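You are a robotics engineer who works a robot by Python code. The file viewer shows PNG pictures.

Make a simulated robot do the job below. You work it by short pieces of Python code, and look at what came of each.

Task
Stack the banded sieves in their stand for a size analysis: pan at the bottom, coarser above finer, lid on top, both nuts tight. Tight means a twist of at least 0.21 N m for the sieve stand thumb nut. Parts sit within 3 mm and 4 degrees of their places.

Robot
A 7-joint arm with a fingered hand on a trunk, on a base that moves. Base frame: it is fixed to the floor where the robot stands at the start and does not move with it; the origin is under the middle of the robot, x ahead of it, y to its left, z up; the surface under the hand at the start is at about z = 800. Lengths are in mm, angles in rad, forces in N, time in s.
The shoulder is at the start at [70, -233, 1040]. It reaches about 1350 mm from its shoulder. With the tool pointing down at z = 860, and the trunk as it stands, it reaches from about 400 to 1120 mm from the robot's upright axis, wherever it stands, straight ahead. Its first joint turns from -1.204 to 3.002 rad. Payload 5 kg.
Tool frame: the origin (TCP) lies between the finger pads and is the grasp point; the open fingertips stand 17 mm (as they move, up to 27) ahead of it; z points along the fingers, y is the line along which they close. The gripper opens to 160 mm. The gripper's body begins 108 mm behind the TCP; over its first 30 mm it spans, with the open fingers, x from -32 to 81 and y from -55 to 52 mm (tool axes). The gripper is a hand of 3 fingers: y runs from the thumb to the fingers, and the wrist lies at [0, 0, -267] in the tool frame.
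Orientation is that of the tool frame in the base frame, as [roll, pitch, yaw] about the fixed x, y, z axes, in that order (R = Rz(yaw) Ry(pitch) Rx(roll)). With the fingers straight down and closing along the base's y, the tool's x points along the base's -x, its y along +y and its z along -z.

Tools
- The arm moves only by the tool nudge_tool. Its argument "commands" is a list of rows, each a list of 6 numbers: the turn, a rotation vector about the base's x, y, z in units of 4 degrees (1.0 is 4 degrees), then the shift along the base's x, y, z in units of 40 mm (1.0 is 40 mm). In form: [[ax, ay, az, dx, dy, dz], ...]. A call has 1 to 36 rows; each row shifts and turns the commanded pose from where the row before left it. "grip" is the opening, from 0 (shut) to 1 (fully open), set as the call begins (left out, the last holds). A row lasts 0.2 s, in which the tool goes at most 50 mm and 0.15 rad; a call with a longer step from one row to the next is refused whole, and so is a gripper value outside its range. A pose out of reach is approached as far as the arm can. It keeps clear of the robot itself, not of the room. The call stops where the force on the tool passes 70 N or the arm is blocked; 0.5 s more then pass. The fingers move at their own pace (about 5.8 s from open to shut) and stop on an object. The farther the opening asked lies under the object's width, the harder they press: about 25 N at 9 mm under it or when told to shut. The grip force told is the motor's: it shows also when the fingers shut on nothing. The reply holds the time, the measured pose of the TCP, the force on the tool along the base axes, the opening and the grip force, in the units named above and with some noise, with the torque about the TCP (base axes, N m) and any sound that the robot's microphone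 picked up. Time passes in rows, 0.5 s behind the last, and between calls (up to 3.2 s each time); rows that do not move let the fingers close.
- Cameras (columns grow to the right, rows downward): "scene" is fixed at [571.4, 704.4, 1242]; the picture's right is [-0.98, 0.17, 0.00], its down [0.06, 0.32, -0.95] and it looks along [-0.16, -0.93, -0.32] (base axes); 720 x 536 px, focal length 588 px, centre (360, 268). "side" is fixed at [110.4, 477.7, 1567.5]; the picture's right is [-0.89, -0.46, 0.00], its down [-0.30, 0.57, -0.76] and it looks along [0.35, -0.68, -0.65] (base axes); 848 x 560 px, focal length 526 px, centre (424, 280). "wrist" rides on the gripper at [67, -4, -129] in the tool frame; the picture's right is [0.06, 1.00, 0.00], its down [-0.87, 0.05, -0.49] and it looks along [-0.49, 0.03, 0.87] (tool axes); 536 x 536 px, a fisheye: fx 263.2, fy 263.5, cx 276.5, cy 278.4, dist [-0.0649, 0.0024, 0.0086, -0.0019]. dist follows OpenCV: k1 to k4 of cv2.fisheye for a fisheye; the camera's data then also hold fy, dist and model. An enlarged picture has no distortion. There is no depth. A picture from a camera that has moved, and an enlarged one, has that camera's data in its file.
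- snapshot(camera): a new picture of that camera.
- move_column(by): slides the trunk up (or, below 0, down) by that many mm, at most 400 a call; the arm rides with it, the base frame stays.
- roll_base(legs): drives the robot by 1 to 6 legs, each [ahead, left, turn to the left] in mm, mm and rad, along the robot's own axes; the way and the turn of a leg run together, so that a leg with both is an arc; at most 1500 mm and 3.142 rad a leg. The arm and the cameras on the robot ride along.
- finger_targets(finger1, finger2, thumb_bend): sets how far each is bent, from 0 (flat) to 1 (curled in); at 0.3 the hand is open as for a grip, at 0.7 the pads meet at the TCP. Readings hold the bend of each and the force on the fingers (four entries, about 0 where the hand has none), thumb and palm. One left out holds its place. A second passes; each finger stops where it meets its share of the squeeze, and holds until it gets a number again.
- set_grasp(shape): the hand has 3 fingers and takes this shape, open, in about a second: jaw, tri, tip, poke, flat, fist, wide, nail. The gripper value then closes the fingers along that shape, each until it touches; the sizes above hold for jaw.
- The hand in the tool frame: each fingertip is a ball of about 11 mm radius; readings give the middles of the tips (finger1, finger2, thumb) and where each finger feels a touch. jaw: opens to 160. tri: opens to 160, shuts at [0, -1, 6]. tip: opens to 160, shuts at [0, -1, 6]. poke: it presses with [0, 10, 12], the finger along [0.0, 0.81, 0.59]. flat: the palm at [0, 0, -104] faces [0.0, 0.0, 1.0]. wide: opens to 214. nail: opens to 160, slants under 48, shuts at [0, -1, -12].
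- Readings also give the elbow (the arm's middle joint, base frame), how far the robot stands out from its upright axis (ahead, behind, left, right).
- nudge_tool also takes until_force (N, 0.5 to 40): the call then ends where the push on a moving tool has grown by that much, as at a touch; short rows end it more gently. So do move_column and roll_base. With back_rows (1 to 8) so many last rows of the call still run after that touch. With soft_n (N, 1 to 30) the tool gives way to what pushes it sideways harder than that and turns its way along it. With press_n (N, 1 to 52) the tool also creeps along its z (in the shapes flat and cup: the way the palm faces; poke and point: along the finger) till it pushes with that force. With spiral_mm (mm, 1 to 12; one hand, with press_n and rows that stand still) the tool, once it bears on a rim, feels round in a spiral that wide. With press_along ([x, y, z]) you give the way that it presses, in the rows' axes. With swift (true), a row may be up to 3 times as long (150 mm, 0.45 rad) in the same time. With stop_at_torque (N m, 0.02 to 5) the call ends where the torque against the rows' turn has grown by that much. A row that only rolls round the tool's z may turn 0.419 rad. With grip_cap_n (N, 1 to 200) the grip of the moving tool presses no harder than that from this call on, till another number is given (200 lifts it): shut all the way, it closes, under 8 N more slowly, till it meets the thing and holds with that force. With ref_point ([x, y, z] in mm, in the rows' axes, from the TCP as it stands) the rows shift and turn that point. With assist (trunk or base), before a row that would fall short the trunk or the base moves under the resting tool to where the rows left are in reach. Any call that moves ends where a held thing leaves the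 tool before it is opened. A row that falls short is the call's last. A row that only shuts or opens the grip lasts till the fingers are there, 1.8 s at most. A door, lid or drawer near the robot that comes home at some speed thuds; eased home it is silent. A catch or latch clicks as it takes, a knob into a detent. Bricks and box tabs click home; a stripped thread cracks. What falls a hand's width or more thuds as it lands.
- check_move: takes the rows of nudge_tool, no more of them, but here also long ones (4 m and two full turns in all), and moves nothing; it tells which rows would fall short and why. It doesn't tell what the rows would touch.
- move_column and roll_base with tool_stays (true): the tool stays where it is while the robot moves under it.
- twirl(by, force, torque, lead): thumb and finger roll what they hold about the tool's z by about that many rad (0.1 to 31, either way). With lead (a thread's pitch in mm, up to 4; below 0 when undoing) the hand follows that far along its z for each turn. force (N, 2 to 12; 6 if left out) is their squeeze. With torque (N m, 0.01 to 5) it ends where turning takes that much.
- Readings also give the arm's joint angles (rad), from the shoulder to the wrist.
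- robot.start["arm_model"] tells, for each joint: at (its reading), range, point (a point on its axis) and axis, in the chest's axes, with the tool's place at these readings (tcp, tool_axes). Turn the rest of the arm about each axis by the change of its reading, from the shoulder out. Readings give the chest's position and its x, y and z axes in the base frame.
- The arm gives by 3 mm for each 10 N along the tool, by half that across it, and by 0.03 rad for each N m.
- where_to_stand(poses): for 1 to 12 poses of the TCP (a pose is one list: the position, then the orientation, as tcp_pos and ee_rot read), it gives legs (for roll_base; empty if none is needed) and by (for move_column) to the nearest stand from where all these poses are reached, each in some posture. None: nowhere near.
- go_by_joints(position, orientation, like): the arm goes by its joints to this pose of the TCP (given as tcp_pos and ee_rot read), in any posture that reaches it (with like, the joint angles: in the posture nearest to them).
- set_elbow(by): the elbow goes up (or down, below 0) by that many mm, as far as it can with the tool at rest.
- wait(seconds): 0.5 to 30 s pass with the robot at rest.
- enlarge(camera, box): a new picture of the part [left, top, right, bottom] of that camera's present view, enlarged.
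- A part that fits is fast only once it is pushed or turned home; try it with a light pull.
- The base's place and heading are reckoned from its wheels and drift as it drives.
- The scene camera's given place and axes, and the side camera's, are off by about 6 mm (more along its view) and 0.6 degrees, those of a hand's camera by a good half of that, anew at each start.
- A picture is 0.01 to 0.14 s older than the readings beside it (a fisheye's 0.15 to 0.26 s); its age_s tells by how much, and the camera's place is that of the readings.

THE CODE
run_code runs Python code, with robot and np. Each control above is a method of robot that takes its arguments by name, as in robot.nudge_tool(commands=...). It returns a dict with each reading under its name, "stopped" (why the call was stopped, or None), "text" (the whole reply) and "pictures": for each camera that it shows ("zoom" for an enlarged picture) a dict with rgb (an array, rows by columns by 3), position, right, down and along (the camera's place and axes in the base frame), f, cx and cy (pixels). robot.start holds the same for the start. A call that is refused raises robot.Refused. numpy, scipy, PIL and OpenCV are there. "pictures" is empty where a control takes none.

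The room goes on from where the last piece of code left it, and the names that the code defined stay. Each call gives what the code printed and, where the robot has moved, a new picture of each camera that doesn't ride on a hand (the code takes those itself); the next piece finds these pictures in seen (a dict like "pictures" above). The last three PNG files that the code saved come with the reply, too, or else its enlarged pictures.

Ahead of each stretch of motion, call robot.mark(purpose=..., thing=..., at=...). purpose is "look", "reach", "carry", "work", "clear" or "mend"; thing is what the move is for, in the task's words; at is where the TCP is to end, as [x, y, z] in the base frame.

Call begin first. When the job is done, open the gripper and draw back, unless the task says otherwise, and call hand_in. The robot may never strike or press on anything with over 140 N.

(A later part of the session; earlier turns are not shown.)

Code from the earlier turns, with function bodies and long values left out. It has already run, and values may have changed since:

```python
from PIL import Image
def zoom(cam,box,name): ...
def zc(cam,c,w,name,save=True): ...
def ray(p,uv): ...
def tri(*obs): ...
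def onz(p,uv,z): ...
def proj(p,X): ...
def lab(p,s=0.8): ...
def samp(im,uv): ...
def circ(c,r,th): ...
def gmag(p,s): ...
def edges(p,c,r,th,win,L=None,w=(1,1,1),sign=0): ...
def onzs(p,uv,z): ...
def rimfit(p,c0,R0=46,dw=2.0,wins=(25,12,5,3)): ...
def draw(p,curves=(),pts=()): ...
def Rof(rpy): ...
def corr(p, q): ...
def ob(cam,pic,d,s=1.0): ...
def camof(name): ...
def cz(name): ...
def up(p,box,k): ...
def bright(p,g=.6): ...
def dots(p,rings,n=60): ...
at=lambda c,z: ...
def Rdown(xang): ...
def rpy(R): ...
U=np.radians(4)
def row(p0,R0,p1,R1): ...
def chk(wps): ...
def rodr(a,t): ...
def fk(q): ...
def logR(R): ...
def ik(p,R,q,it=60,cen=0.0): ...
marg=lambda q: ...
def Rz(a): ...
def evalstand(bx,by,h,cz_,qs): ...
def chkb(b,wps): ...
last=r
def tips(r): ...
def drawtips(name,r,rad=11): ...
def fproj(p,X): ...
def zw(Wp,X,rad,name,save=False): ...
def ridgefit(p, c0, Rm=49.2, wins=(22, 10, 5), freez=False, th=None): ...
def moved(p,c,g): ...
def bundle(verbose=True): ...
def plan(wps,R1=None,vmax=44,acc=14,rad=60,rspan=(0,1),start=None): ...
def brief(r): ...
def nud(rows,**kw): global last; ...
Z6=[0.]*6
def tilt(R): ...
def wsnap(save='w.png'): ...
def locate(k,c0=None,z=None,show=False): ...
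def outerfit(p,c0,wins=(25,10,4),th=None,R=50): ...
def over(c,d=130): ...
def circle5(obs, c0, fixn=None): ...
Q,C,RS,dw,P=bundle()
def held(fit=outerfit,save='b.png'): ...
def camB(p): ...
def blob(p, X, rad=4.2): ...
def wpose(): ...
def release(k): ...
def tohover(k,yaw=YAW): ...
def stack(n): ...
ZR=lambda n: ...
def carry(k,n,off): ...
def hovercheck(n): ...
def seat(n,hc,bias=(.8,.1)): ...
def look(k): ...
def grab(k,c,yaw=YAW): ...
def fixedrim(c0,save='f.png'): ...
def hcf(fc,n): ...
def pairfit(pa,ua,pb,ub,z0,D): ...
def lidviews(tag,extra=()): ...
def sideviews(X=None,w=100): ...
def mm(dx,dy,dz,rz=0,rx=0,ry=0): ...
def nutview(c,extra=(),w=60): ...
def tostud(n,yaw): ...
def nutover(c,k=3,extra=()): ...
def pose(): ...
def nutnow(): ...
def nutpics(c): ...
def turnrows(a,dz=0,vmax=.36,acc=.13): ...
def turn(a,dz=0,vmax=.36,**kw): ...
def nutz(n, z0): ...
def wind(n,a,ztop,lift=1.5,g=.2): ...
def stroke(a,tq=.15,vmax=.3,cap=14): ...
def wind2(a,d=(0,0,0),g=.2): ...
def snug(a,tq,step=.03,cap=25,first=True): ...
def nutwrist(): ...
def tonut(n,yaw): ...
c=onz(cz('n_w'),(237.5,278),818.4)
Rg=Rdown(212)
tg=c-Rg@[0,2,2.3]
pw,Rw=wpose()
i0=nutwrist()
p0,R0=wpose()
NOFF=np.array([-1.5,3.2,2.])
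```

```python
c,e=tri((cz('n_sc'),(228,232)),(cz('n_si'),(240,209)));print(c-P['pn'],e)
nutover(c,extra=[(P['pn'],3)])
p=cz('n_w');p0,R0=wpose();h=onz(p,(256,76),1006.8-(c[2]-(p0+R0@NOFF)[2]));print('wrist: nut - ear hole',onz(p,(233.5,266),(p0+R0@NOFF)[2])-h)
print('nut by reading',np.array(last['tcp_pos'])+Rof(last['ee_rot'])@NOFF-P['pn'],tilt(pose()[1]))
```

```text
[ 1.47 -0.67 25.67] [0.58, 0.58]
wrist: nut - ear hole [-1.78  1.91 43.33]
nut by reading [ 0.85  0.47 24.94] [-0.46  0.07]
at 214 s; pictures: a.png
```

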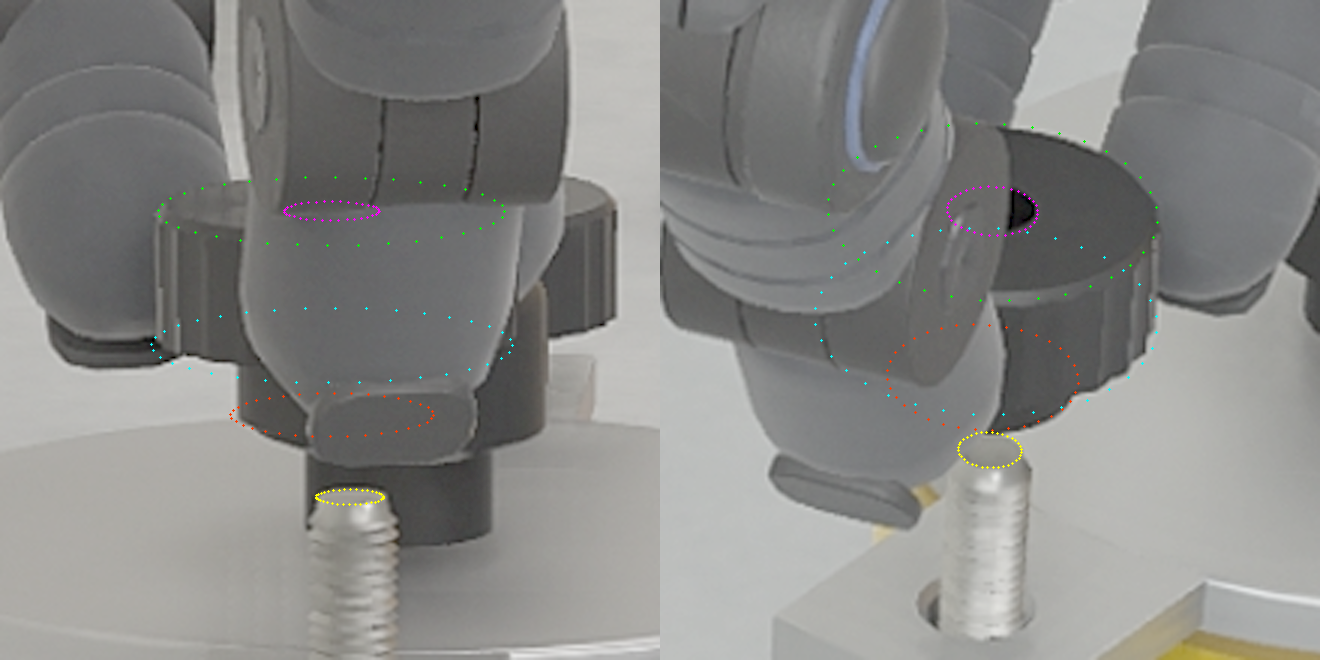

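```python
c=P['pn']+[1.45,.6,25.6];NB=c-(pose()[0]+pose()[1]@NOFF)
r=nud([mm(-.7,-.35,-1.8,ry=-.2)]*2+[mm(0,0,-1.5)]*13,until_force=3)
c=nutnow();print(c-P['pn']);print(nutz('pn',1030));nutover(at(P['pn'],c[2]));W=wsnap()
```

```text
t: 217.5|tcp_pos: [415.4, -276.2, 1030.4]|ee_rot: [3.14, -0.002, 0.036]|force: [1.4, 0.9, -0.1]|torque: [-0.02, -0.01, 0.04]|finger_gap: 23.2|gripper_force: 14.0|finger forces: [4.6, 6.7, 0.0, 0.0, 11.6, 0.1]|fingertips: [[14.7, 20.7, 6.3], [-14.8, 21.4, 6.1], [-0.1, -22.2, 4.3]]|touch: [[10.7, 13.8, 5.5], [-11.1, 15.1, 5.6], [1.3, -13.6, 4.4]]|joint angles: [0.529, 2.377, -0.642, 2.154, -1.197, 0.571, -2.388]|joints allow a turn about the tool's z of: [5.411, -0.524]|stopped in row 15: the force on the tool changed by as much as was asked; the commanded pose now lies on the row's line, as far along as the tool got
[-0.83 -0.2   4.6 ]
[np.float64(1029.6), np.float64(1029.5)]
at 217 s; pictures: scene, side, a.png, w.png
```

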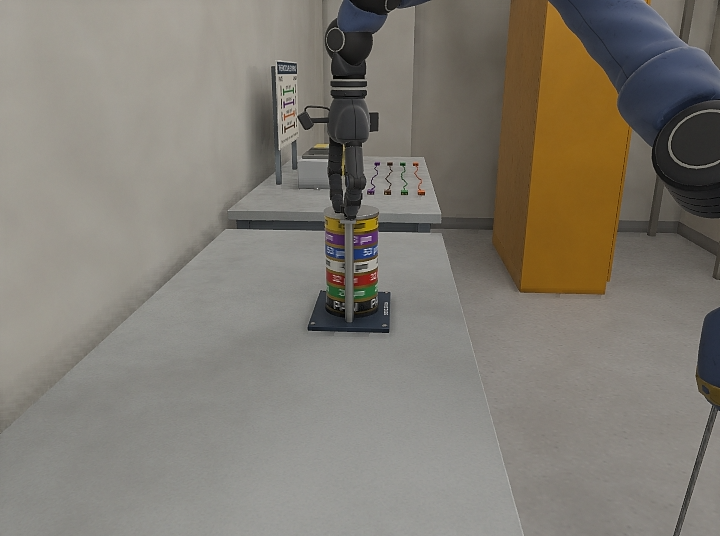

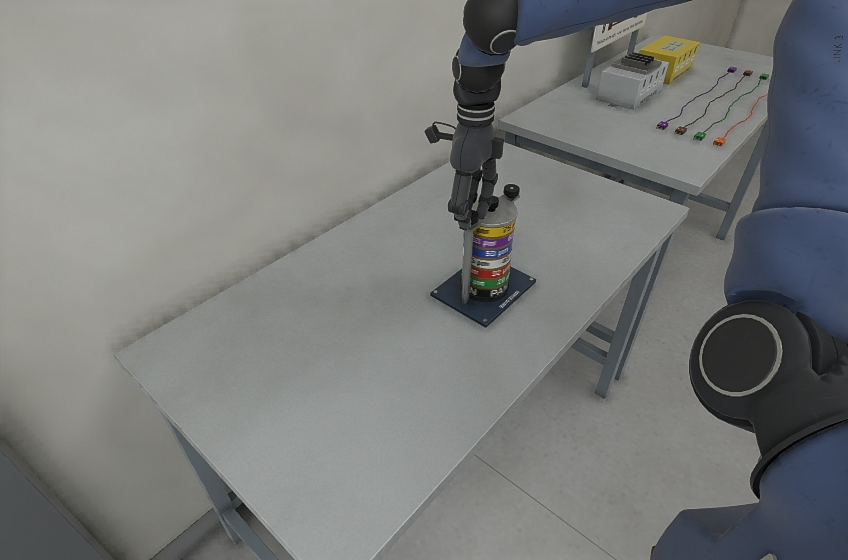

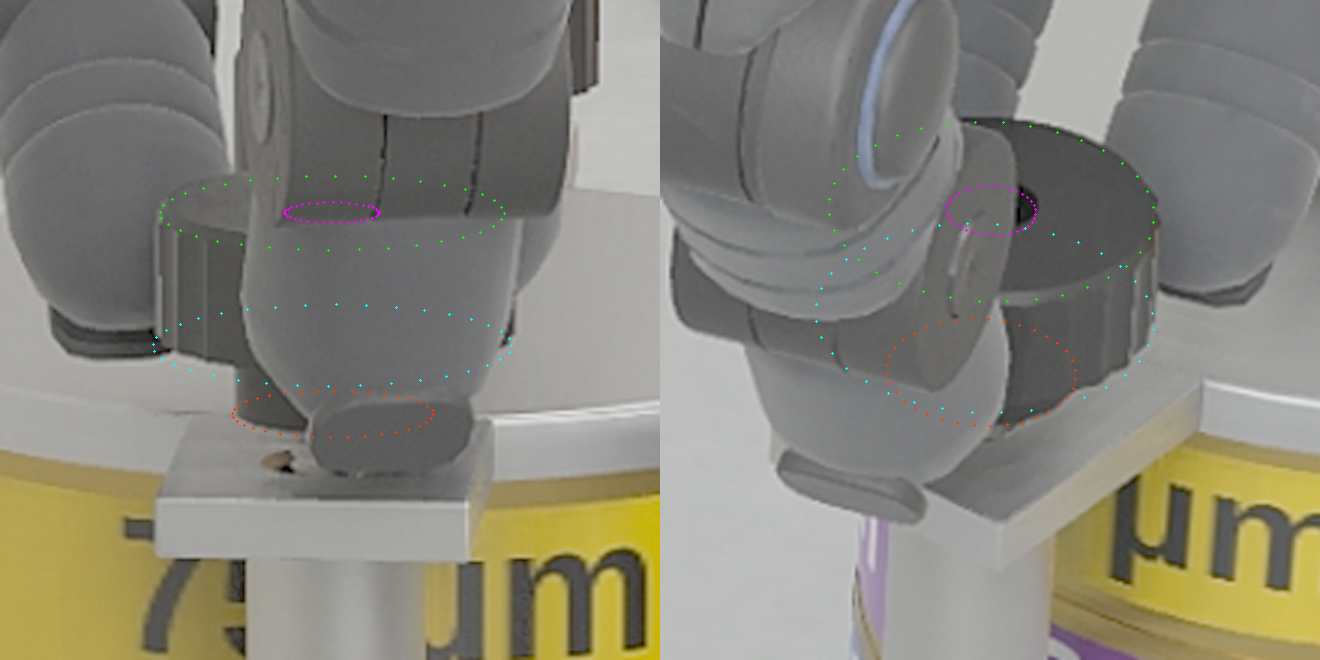

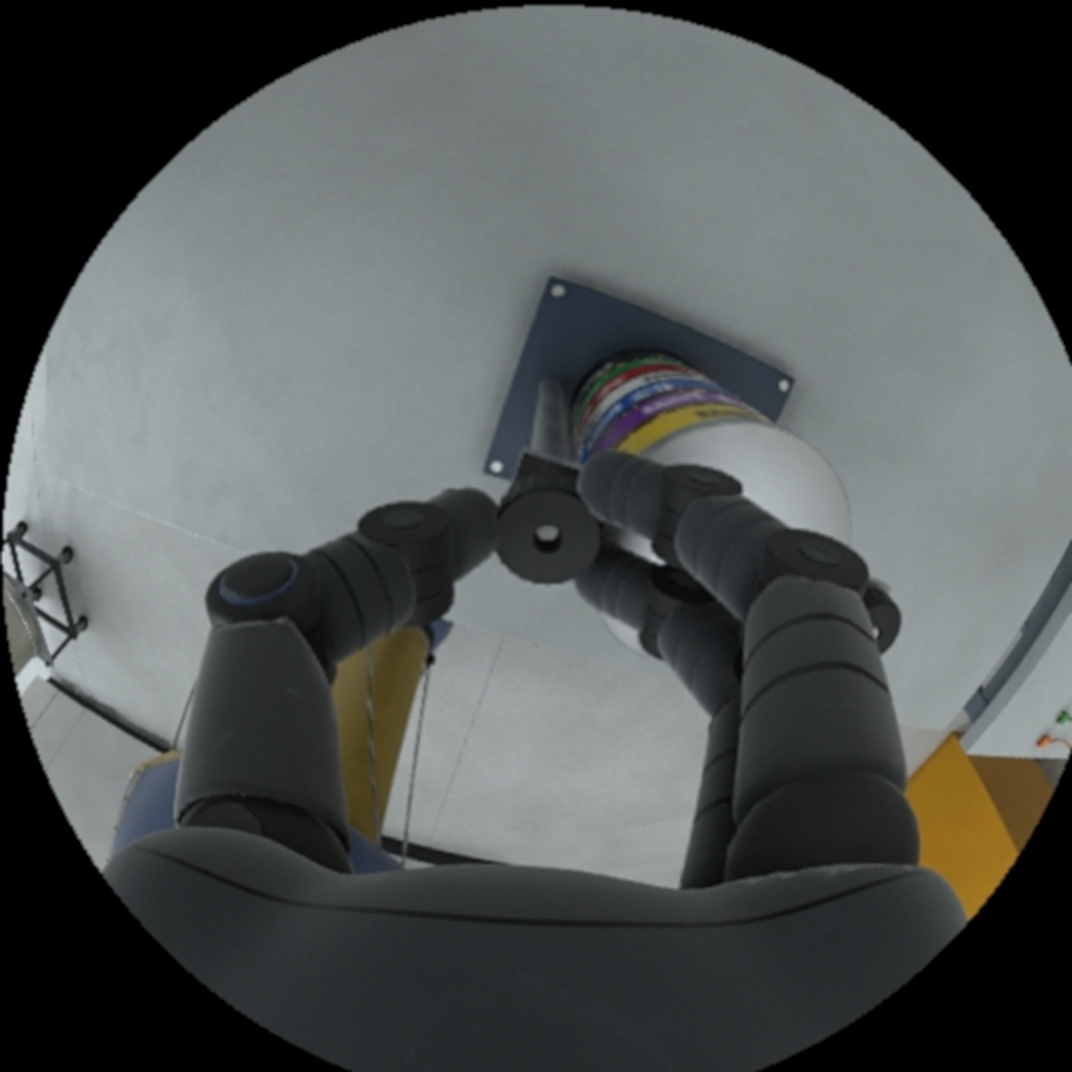

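```python
robot.mark(purpose='work',thing='thumb nut',at=list(at(P['pn'],1026)))
p0,R0=pose()
r=nud(turnrows(5.1,0,.3),ref_point=list(R0@[-1.3,2.8,0]),press_n=2,stop_at_torque=.15)
z=nutz('pn',1028.6);zt=z[1];print(z,nutnow()-P['pn']);nutover(at(P['pn'],zt));Image.fromarray(nutwrist()).save('b.png')
```

```text
t: 222.3|tcp_pos: [412.5, -277.2, 1030.1]|ee_rot: [-3.14, 0.0, 1.216]|force: [1.9, -1.5, 3.3]|torque: [-0.04, -0.04, 0.04]|finger_gap: 21.7|gripper_force: 14.0|finger forces: [5.9, 7.9, 0.1, 0.1, 11.1, 0.1]|fingertips: [[14.7, 20.7, 6.3], [-14.8, 22.9, 6.7], [0.2, -21.7, 4.4]]|touch: [[11.3, 13.6, 6.1], [-11.4, 16.2, 6.6], [1.0, -11.7, 5.1]]|joint angles: [0.716, 2.206, -0.599, 2.142, -1.485, 0.501, 2.683]|joints allow a turn about the tool's z of: [0.175, -5.76]
[np.float64(1026.25), np.float64(1028.5)] [ 0.12 -0.47  4.29]
at 222 s; pictures: scene, side, a.png, b.png
```

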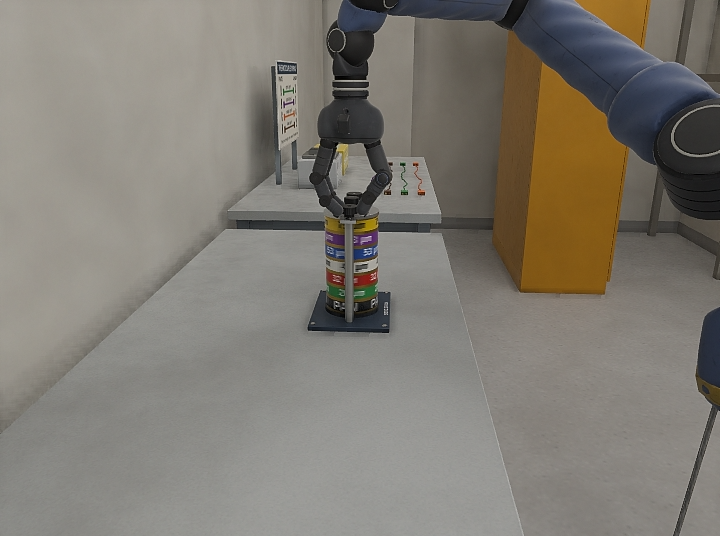

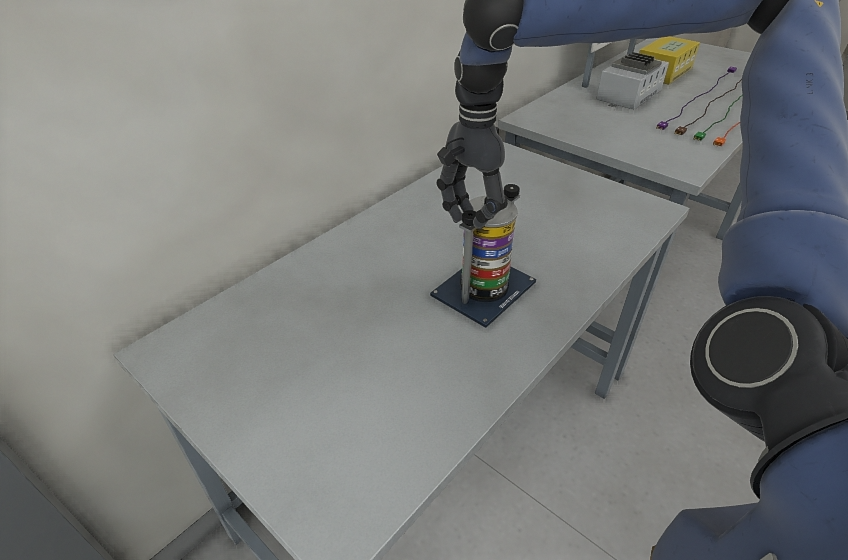

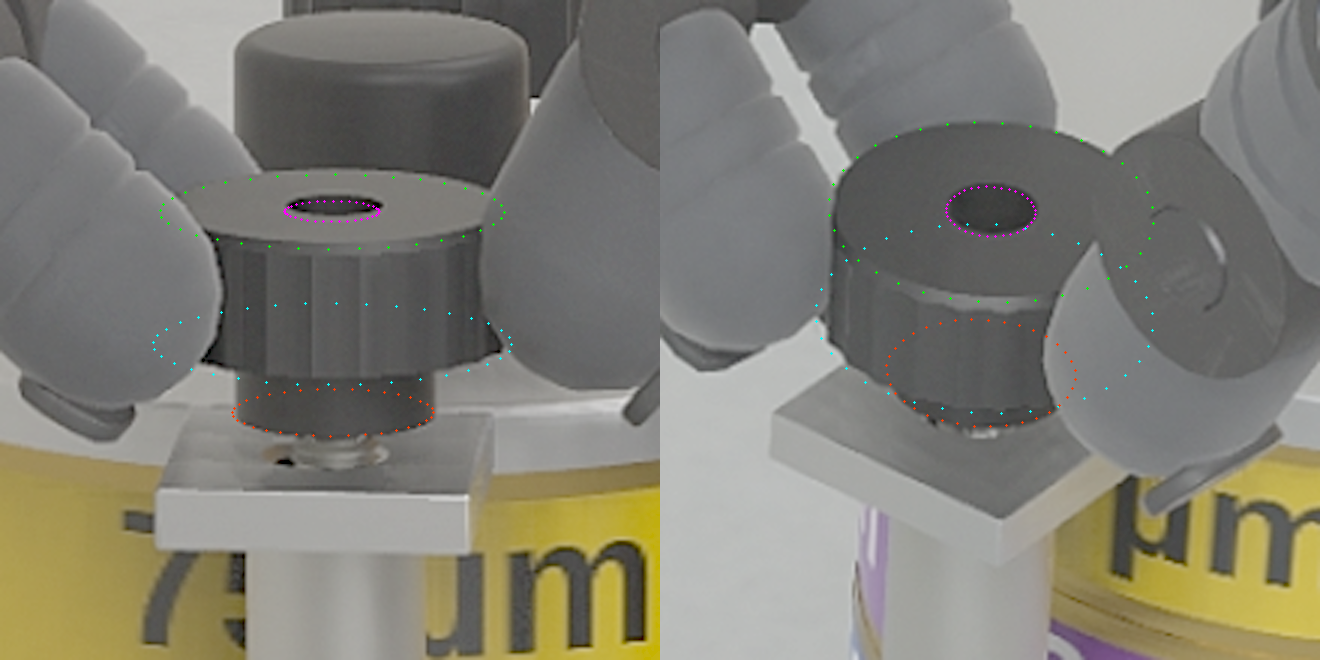

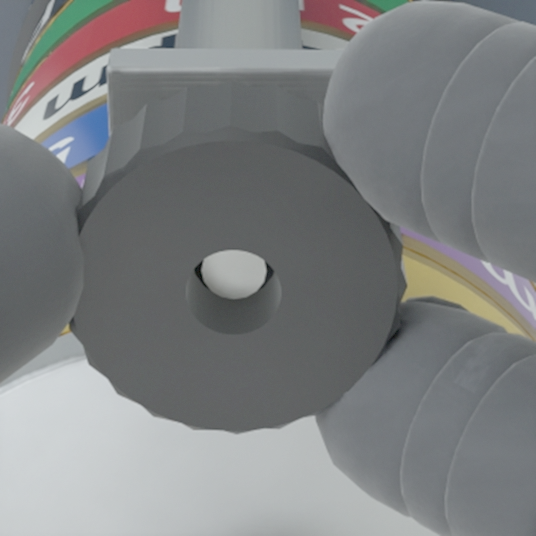

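```python
NOFF=np.array([0,3.,2.])
r=wind2(5.1,(-.2,-1.5,1.2))
i=nutwrist();Image.fromarray(i).save('b.png');z=nutz('pn',1028.6);print(z,nutnow()-P['pn']);nutover(at(P['pn'],z[1]))
```

```text
t: 226.7|tcp_pos: [414.0, -276.6, 1029.7]|ee_rot: [-3.135, -0.001, 0.042]|force: [0.3, -0.7, -0.5]|torque: [0.0, -0.01, 0.0]|finger_gap: 31.9|gripper_force: 0.0|finger forces: [0.1, 0.1, 0.0, 0.0, 0.0, 0.1]|fingertips: [[15.4, 25.6, 6.2], [-14.6, 26.2, 5.5], [-0.1, -27.5, 5.4]]|joint angles: [0.503, 2.412, -0.661, 2.159, -1.14, 0.585, -2.386]|joints allow a turn about the tool's z of: [5.411, -0.524]
[np.float64(1030.9), np.float64(1028.75)] [-0.73 -0.33  3.87]
at 227 s; pictures: scene, side, b.png, a.png
```

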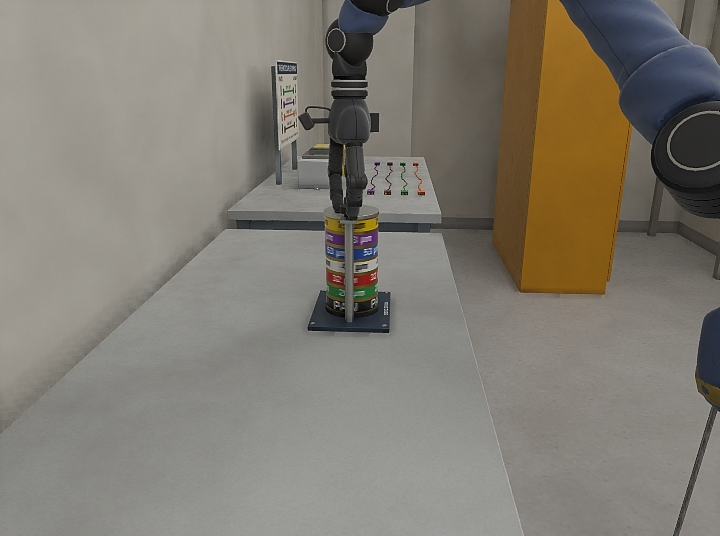

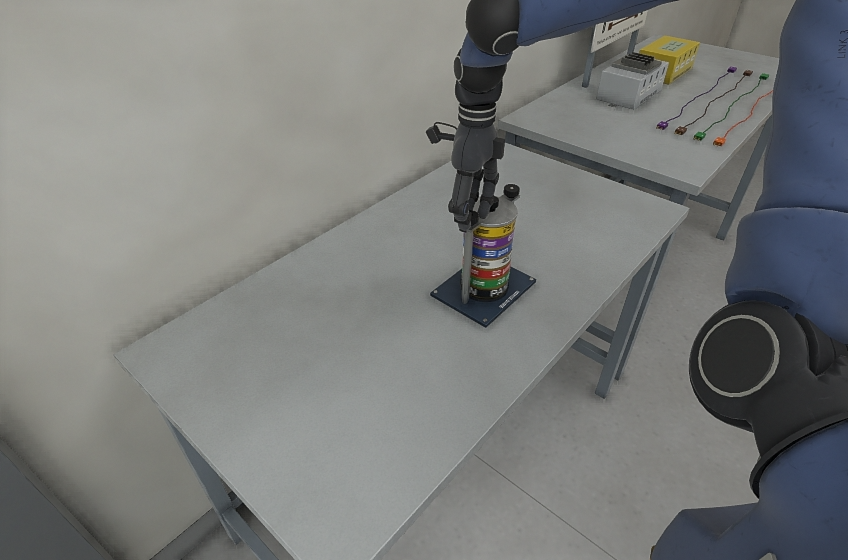

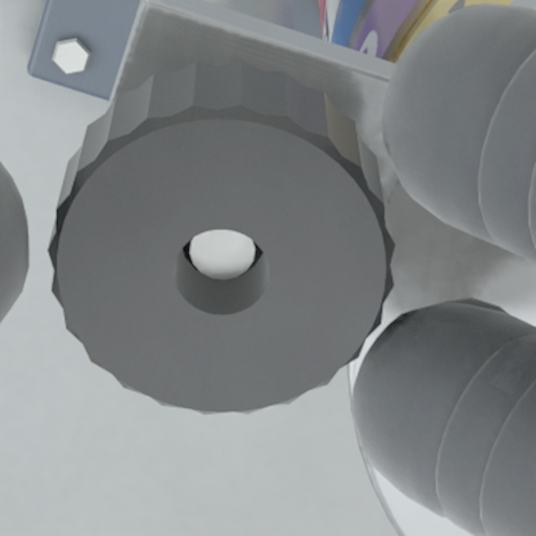

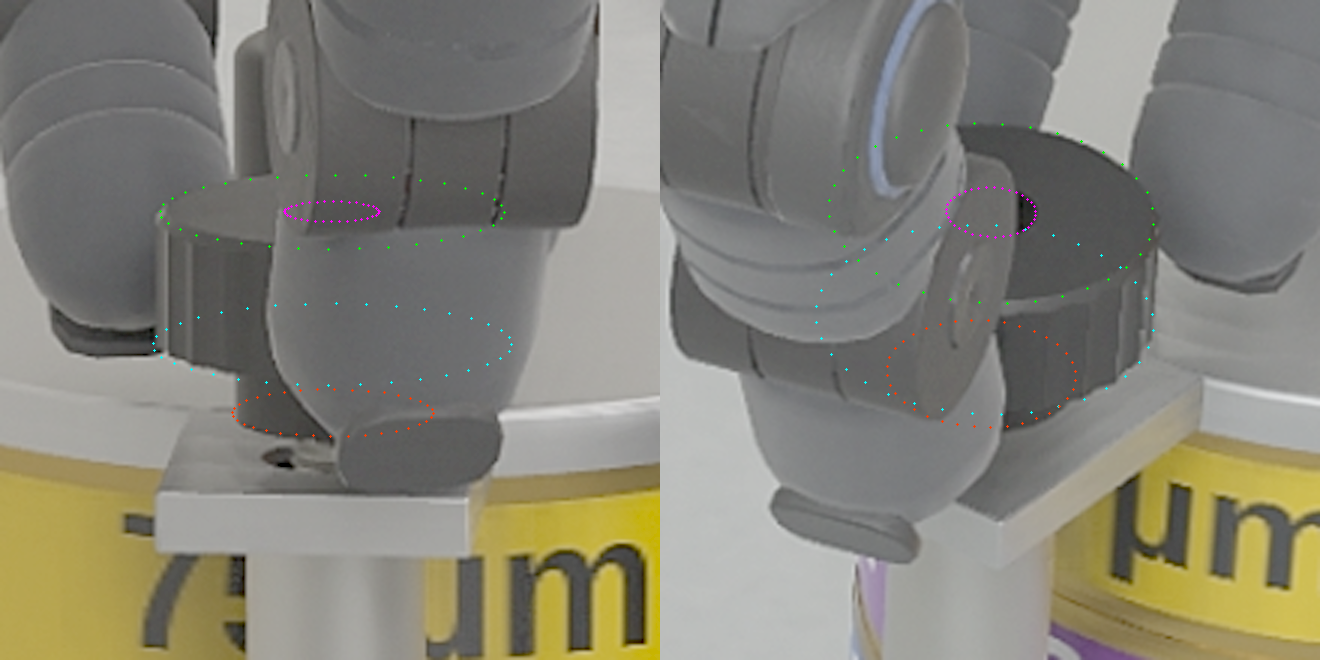

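```python
def stroke(a,tq=.15,vmax=.3,cap=14,d=(0,0,0)):
    p0,R0=pose();ref=list(R0@[0,2.8,0]);rows=np.array(turnrows(a,-1.25*a/2/np.pi,vmax));rows[0,3:]+=np.array(d)/40
    return nud([Z6]+rows.tolist(),ref_point=ref,grip=.04,grip_cap_n=cap,stop_at_torque=tq)
def relief():
    f=np.array(last['force']);return np.clip(f*[.12,.12,.2],-.7,.7)
r=stroke(5.1,d=(0,.8,0));z=nutz('pn',1027.7);print(z)
if not r['stopped']:
    r=wind2(5.1,relief()+[0,0,.6]);i=nutwrist();Image.fromarray(i).save('b.png')
    if not r['stopped']:
        r=stroke(5.1);z=nutz('pn',1026.7);print(z)
nutover(at(P['pn'],z[1]))
```

```text
t: 231.5|tcp_pos: [410.3, -278.3, 1029.0]|ee_rot: [-3.14, 0.0, 1.22]|force: [2.6, -4.1, 0.0]|torque: [-0.06, -0.04, 0.05]|finger_gap: 23.2|gripper_force: 13.7|finger forces: [7.7, 8.5, 0.1, 0.0, 10.1, 0.0]|fingertips: [[15.4, 21.7, 5.6], [-14.7, 20.5, 5.6], [-0.2, -22.8, 4.2]]|touch: [[10.0, 15.9, 6.2], [-8.9, 15.8, 5.9], [1.0, -11.9, 4.2]]|joint angles: [0.571, 2.346, -0.639, 2.157, -1.257, 0.557, 2.704]|joints allow a turn about the tool's z of: [0.349, -5.76]
[np.float64(1025.4), np.float64(1027.5)]
t: 237.0|tcp_pos: [414.4, -274.7, 1028.0]|ee_rot: [-3.134, -0.005, 0.038]|force: [-0.5, -0.3, 0.0]|torque: [0.01, 0.01, -0.03]|finger_gap: 31.7|gripper_force: 0.1|finger forces: [0.0, 0.1, 0.1, 0.1, 0.0, 0.0]|fingertips: [[15.1, 25.9, 6.7], [-15.0, 26.0, 6.1], [-0.6, -27.6, 5.5]]|joint angles: [0.393, 2.519, -0.719, 2.168, -0.934, 0.618, -2.346]|joints allow a turn about the tool's z of: [5.411, -0.524]
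t: 241.9|tcp_pos: [412.1, -279.0, 1027.9]|ee_rot: [-3.136, -0.002, 1.221]|force: [4.1, -0.3, 0.5]|torque: [0.0, -0.06, 0.03]|finger_gap: 20.7|gripper_force: 14.0|finger forces: [8.7, 8.1, 0.0, 0.1, 10.7, 0.1]|fingertips: [[15.3, 21.3, 6.0], [-15.1, 21.2, 6.4], [-0.4, -22.2, 5.0]]|touch: [[9.6, 15.6, 5.1], [-9.2, 15.0, 7.1], [-1.7, -12.5, 4.9]]|joint angles: [0.59, 2.323, -0.634, 2.152, -1.29, 0.552, 2.693]|joints allow a turn about the tool's z of: [0.349, -5.76]
[np.float64(1024.2), np.float64(1026.4)]
at 242 s; pictures: scene, side, b.png, a.png
```

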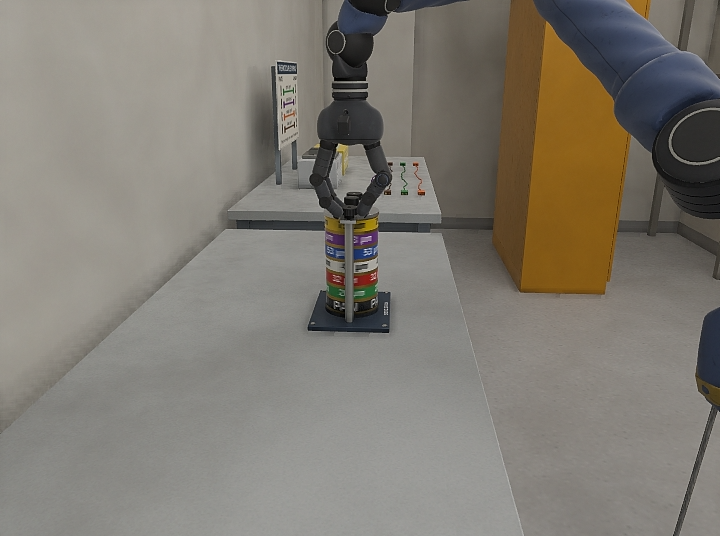

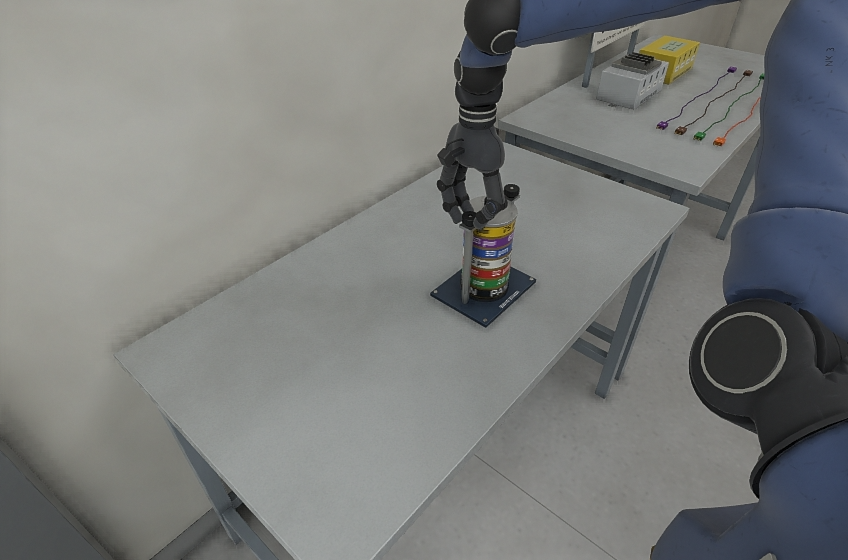

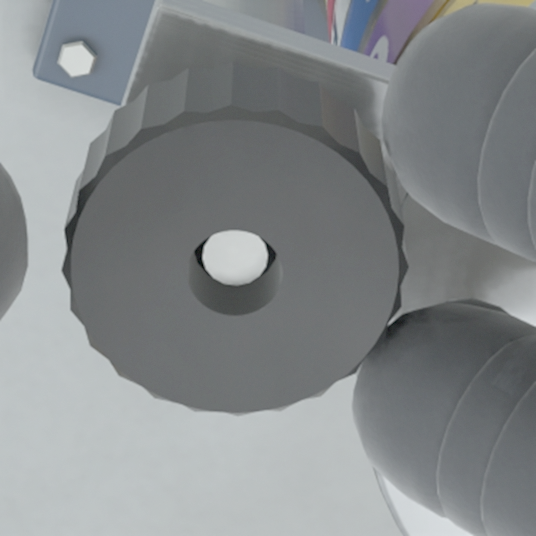

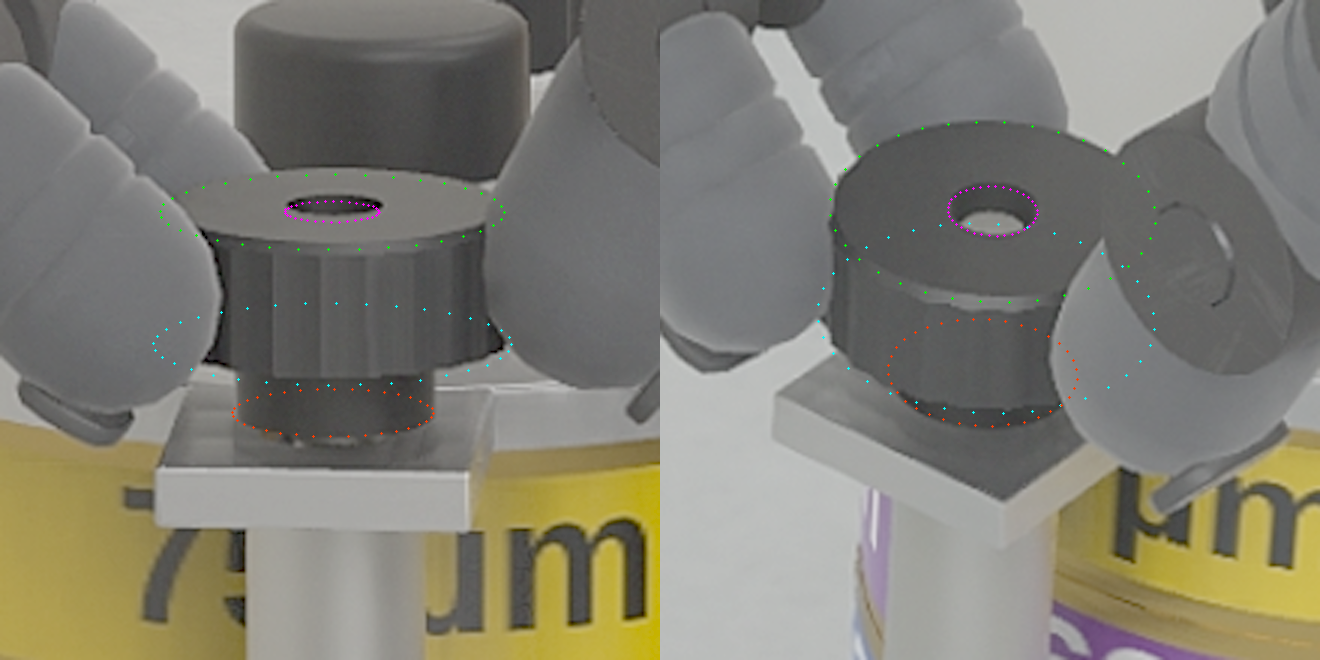

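```python
r=wind2(5.1,relief()*[.6,1,1]+[0,0,.8]);i=nutwrist();Image.fromarray(i).save('b.png')
if not r['stopped']:
    r=stroke(5.1);z=nutz('pn',1025.7);print(z)
nutover(at(P['pn'],z[1]))
```

```text
t: 246.3|tcp_pos: [414.4, -276.3, 1027.6]|ee_rot: [-3.135, -0.005, 0.042]|force: [0.1, -0.4, 0.0]|torque: [0.02, -0.01, -0.02]|finger_gap: 32.0|gripper_force: 0.0|finger forces: [0.0, 0.0, 0.1, 0.0, 0.1, 0.1]|fingertips: [[15.4, 25.9, 5.9], [-16.4, 26.4, 7.1], [0.1, -27.9, 4.8]]|joint angles: [0.391, 2.52, -0.721, 2.171, -0.929, 0.614, -2.346]|joints allow a turn about the tool's z of: [5.411, -0.524]
t: 251.1|tcp_pos: [411.5, -277.8, 1025.7]|ee_rot: [-3.137, 0.0, 1.226]|force: [3.5, -1.1, 0.4]|torque: [-0.03, -0.06, 0.04]|finger_gap: 22.5|gripper_force: 13.9|finger forces: [6.6, 8.0, 0.1, 0.1, 9.8, 0.0]|fingertips: [[14.6, 21.3, 5.4], [-15.0, 21.7, 5.9], [-0.8, -21.8, 3.9]]|touch: [[10.9, 13.5, 5.1], [-10.7, 14.4, 6.5], [0.2, -11.9, 4.0]]|joint angles: [0.59, 2.323, -0.634, 2.154, -1.292, 0.548, 2.691]|joints allow a turn about the tool's z of: [0.349, -5.76]
[np.float64(1023.35), np.float64(1025.5)]
at 251 s; pictures: scene, side, b.png, a.png
```

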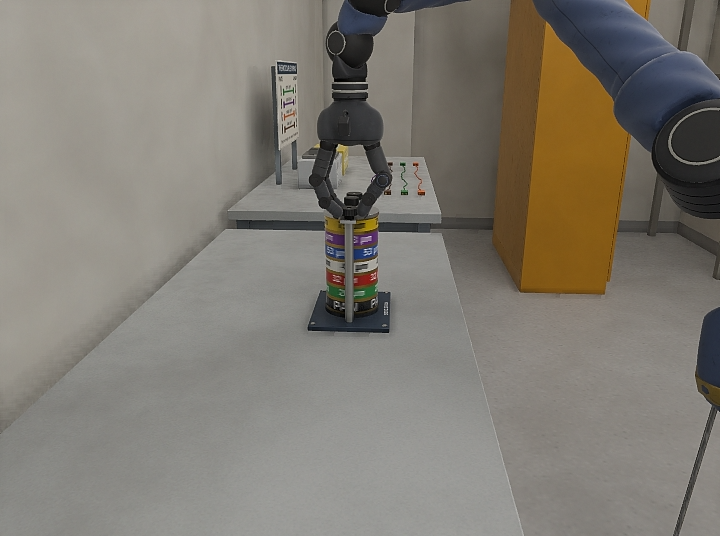

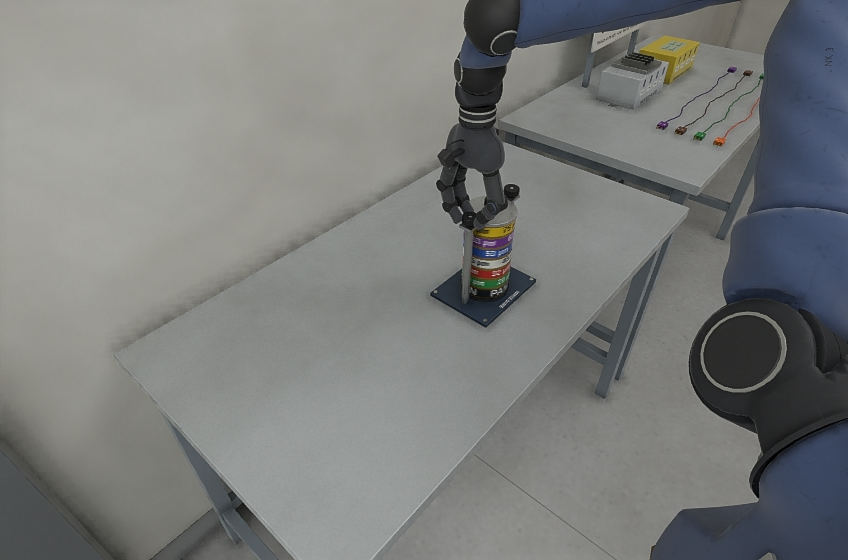

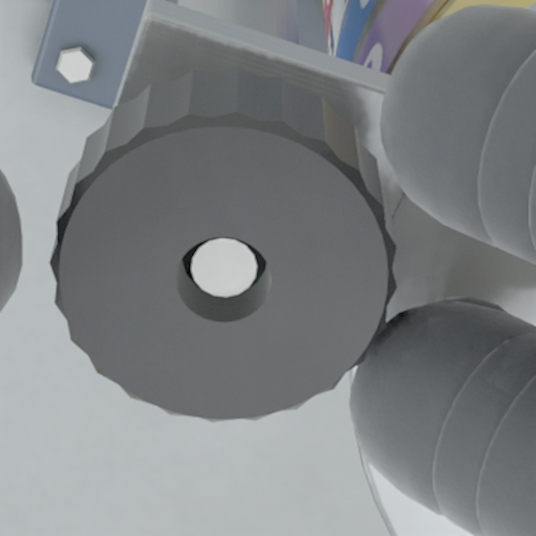

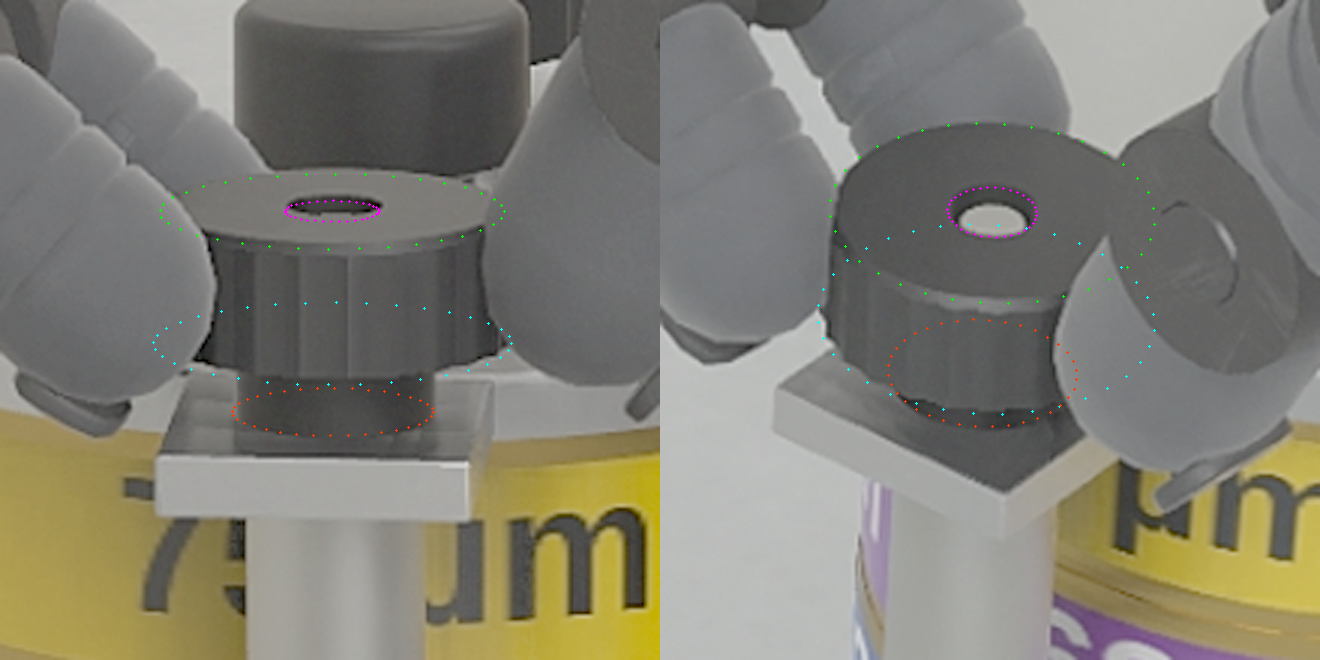

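```python
r=wind2(5.1,[.1,.3,1.0])
if not r['stopped']:
    p0,R0=pose();v=np.array([.13,.25,.3,.3,.3,.3,.3,.25,.2,.16]+[.13]*20);print(v.sum())
    rows=[[0,0,-x/U,0,0,-1.25*x/2/np.pi/40] for x in v]
    r=nud([Z6]+rows,ref_point=list(R0@[0,2.8,0]),grip=.04,grip_cap_n=14,stop_at_torque=.14)
    z=nutz('pn',1025);print(z);nutover(at(P['pn'],z[1]));i0=nutwrist();Image.fromarray(i0).save('b.png')
```

```text
t: 255.5|tcp_pos: [413.9, -274.4, 1028.3]|ee_rot: [-3.132, -0.006, 0.043]|force: [0.4, -0.3, 0.3]|torque: [0.05, 0.02, 0.01]|finger_gap: 32.8|gripper_force: 0.0|finger forces: [0.0, 0.1, 0.1, 0.1, 0.0, 0.0]|fingertips: [[14.8, 25.7, 6.2], [-14.9, 26.4, 6.3], [-0.5, -27.7, 5.2]]|joint angles: [0.391, 2.52, -0.719, 2.171, -0.927, 0.618, -2.346]|joints allow a turn about the tool's z of: [5.411, -0.524]
5.09
t: 262.6|tcp_pos: [412.0, -278.6, 1027.0]|ee_rot: [-3.135, -0.003, 1.231]|force: [-0.3, -2.6, -0.7]|torque: [-0.02, -0.02, 0.06]|finger_gap: 23.7|gripper_force: 13.9|finger forces: [7.7, 6.2, 0.1, 0.1, 11.2, 0.0]|fingertips: [[14.2, 20.7, 6.0], [-15.4, 22.2, 6.0], [0.0, -23.0, 4.2]]|touch: [[9.8, 15.5, 6.0], [-8.9, 15.9, 6.9], [1.9, -13.1, 3.5]]|joint angles: [0.585, 2.328, -0.637, 2.152, -1.281, 0.553, 2.683]|joints allow a turn about the tool's z of: [0.349, -5.76]
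[np.float64(1022.5), np.float64(1024.35)]
at 263 s; pictures: scene, side, a.png, b.png
```

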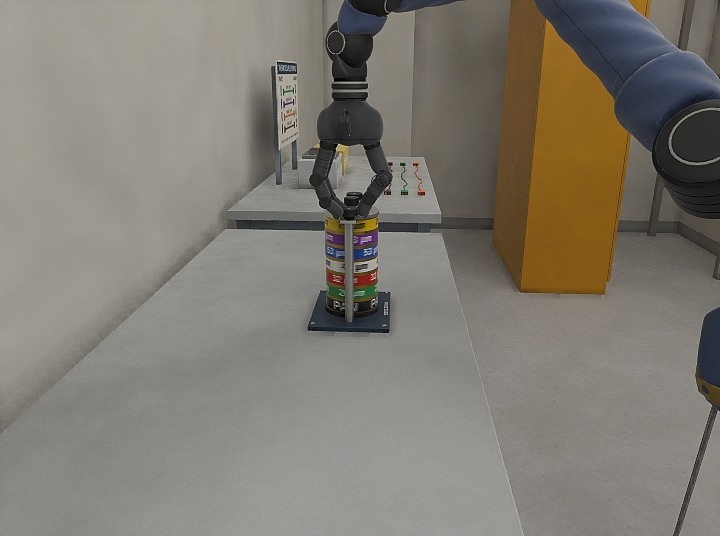

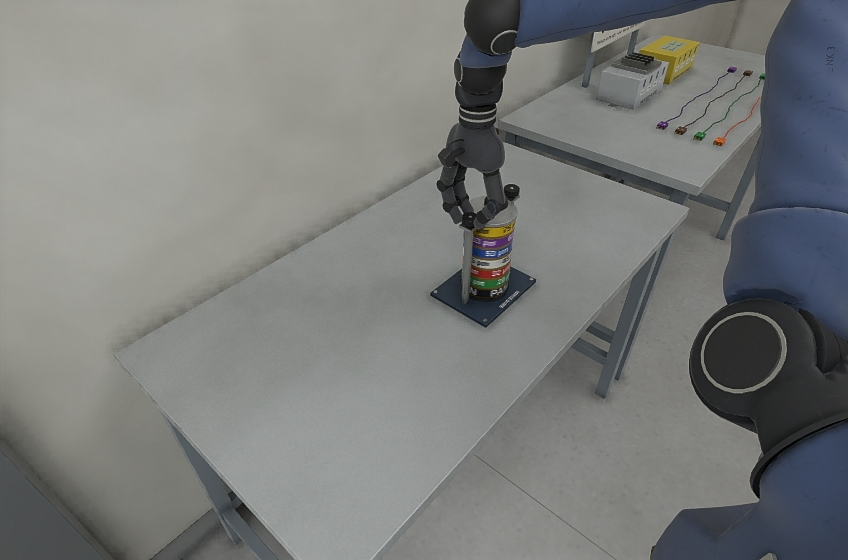

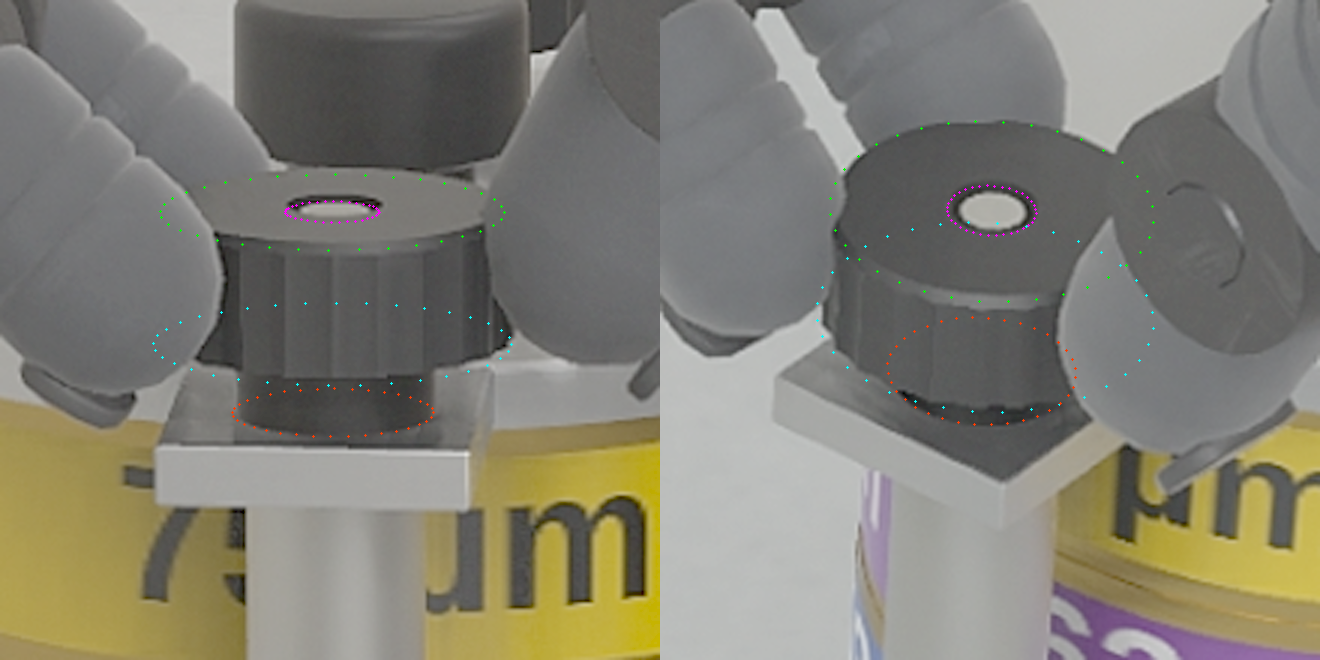

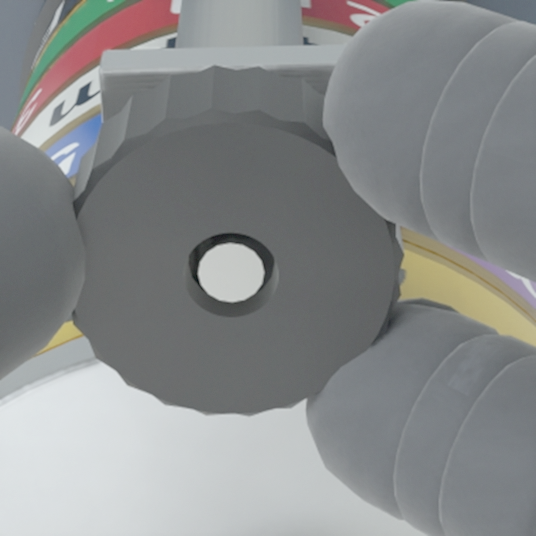

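```python
r=wind2(1.6,[0,-.3,-.8])
if not r['stopped']:
    r=snug(1.7,.29,step=.05);i1=nutwrist();Image.fromarray(np.hstack([i0,i1])).save('b.png')
    z=nutz('pn',1025);print(z);nutover(at(P['pn'],z[1]))
```

```text
t: 265.1|tcp_pos: [413.3, -282.2, 1027.0]|ee_rot: [-3.136, -0.006, 2.84]|force: [0.7, 0.7, -0.7]|torque: [0.02, 0.05, 0.04]|finger_gap: 32.7|gripper_force: 0.1|finger forces: [0.0, 0.0, 0.0, 0.0, 0.0, 0.0]|fingertips: [[14.9, 26.1, 7.3], [-14.4, 26.4, 5.5], [0.1, -28.3, 3.5]]|joint angles: [0.506, 2.398, -0.665, 2.152, -1.161, 0.576, 1.087]|joints allow a turn about the tool's z of: [1.92, -4.014]
t: 272.7|tcp_pos: [412.0, -279.0, 1027.1]|ee_rot: [-3.141, -0.007, 1.845]|force: [-0.1, 2.9, 0.6]|torque: [0.05, -0.04, 0.14]|finger_gap: 22.4|gripper_force: 25.1|finger forces: [17.0, 11.0, 0.0, 0.1, 22.3, 0.1]|fingertips: [[14.9, 18.9, 5.4], [-14.6, 21.3, 6.2], [-0.2, -21.9, 4.0]]|touch: [[10.2, 12.0, 4.6], [-10.0, 16.1, 6.1], [-0.5, -14.3, 4.6]]|joint angles: [0.567, 2.346, -0.649, 2.152, -1.244, 0.557, 2.072]|joints allow a turn about the tool's z of: [0.873, -5.061]|stopped in row 23: the torque grew by the amount asked; the commanded pose is now the measured one
[np.float64(1022.5), np.float64(1024.05)]
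at 273 s; pictures: scene, side, b.png, a.png
```

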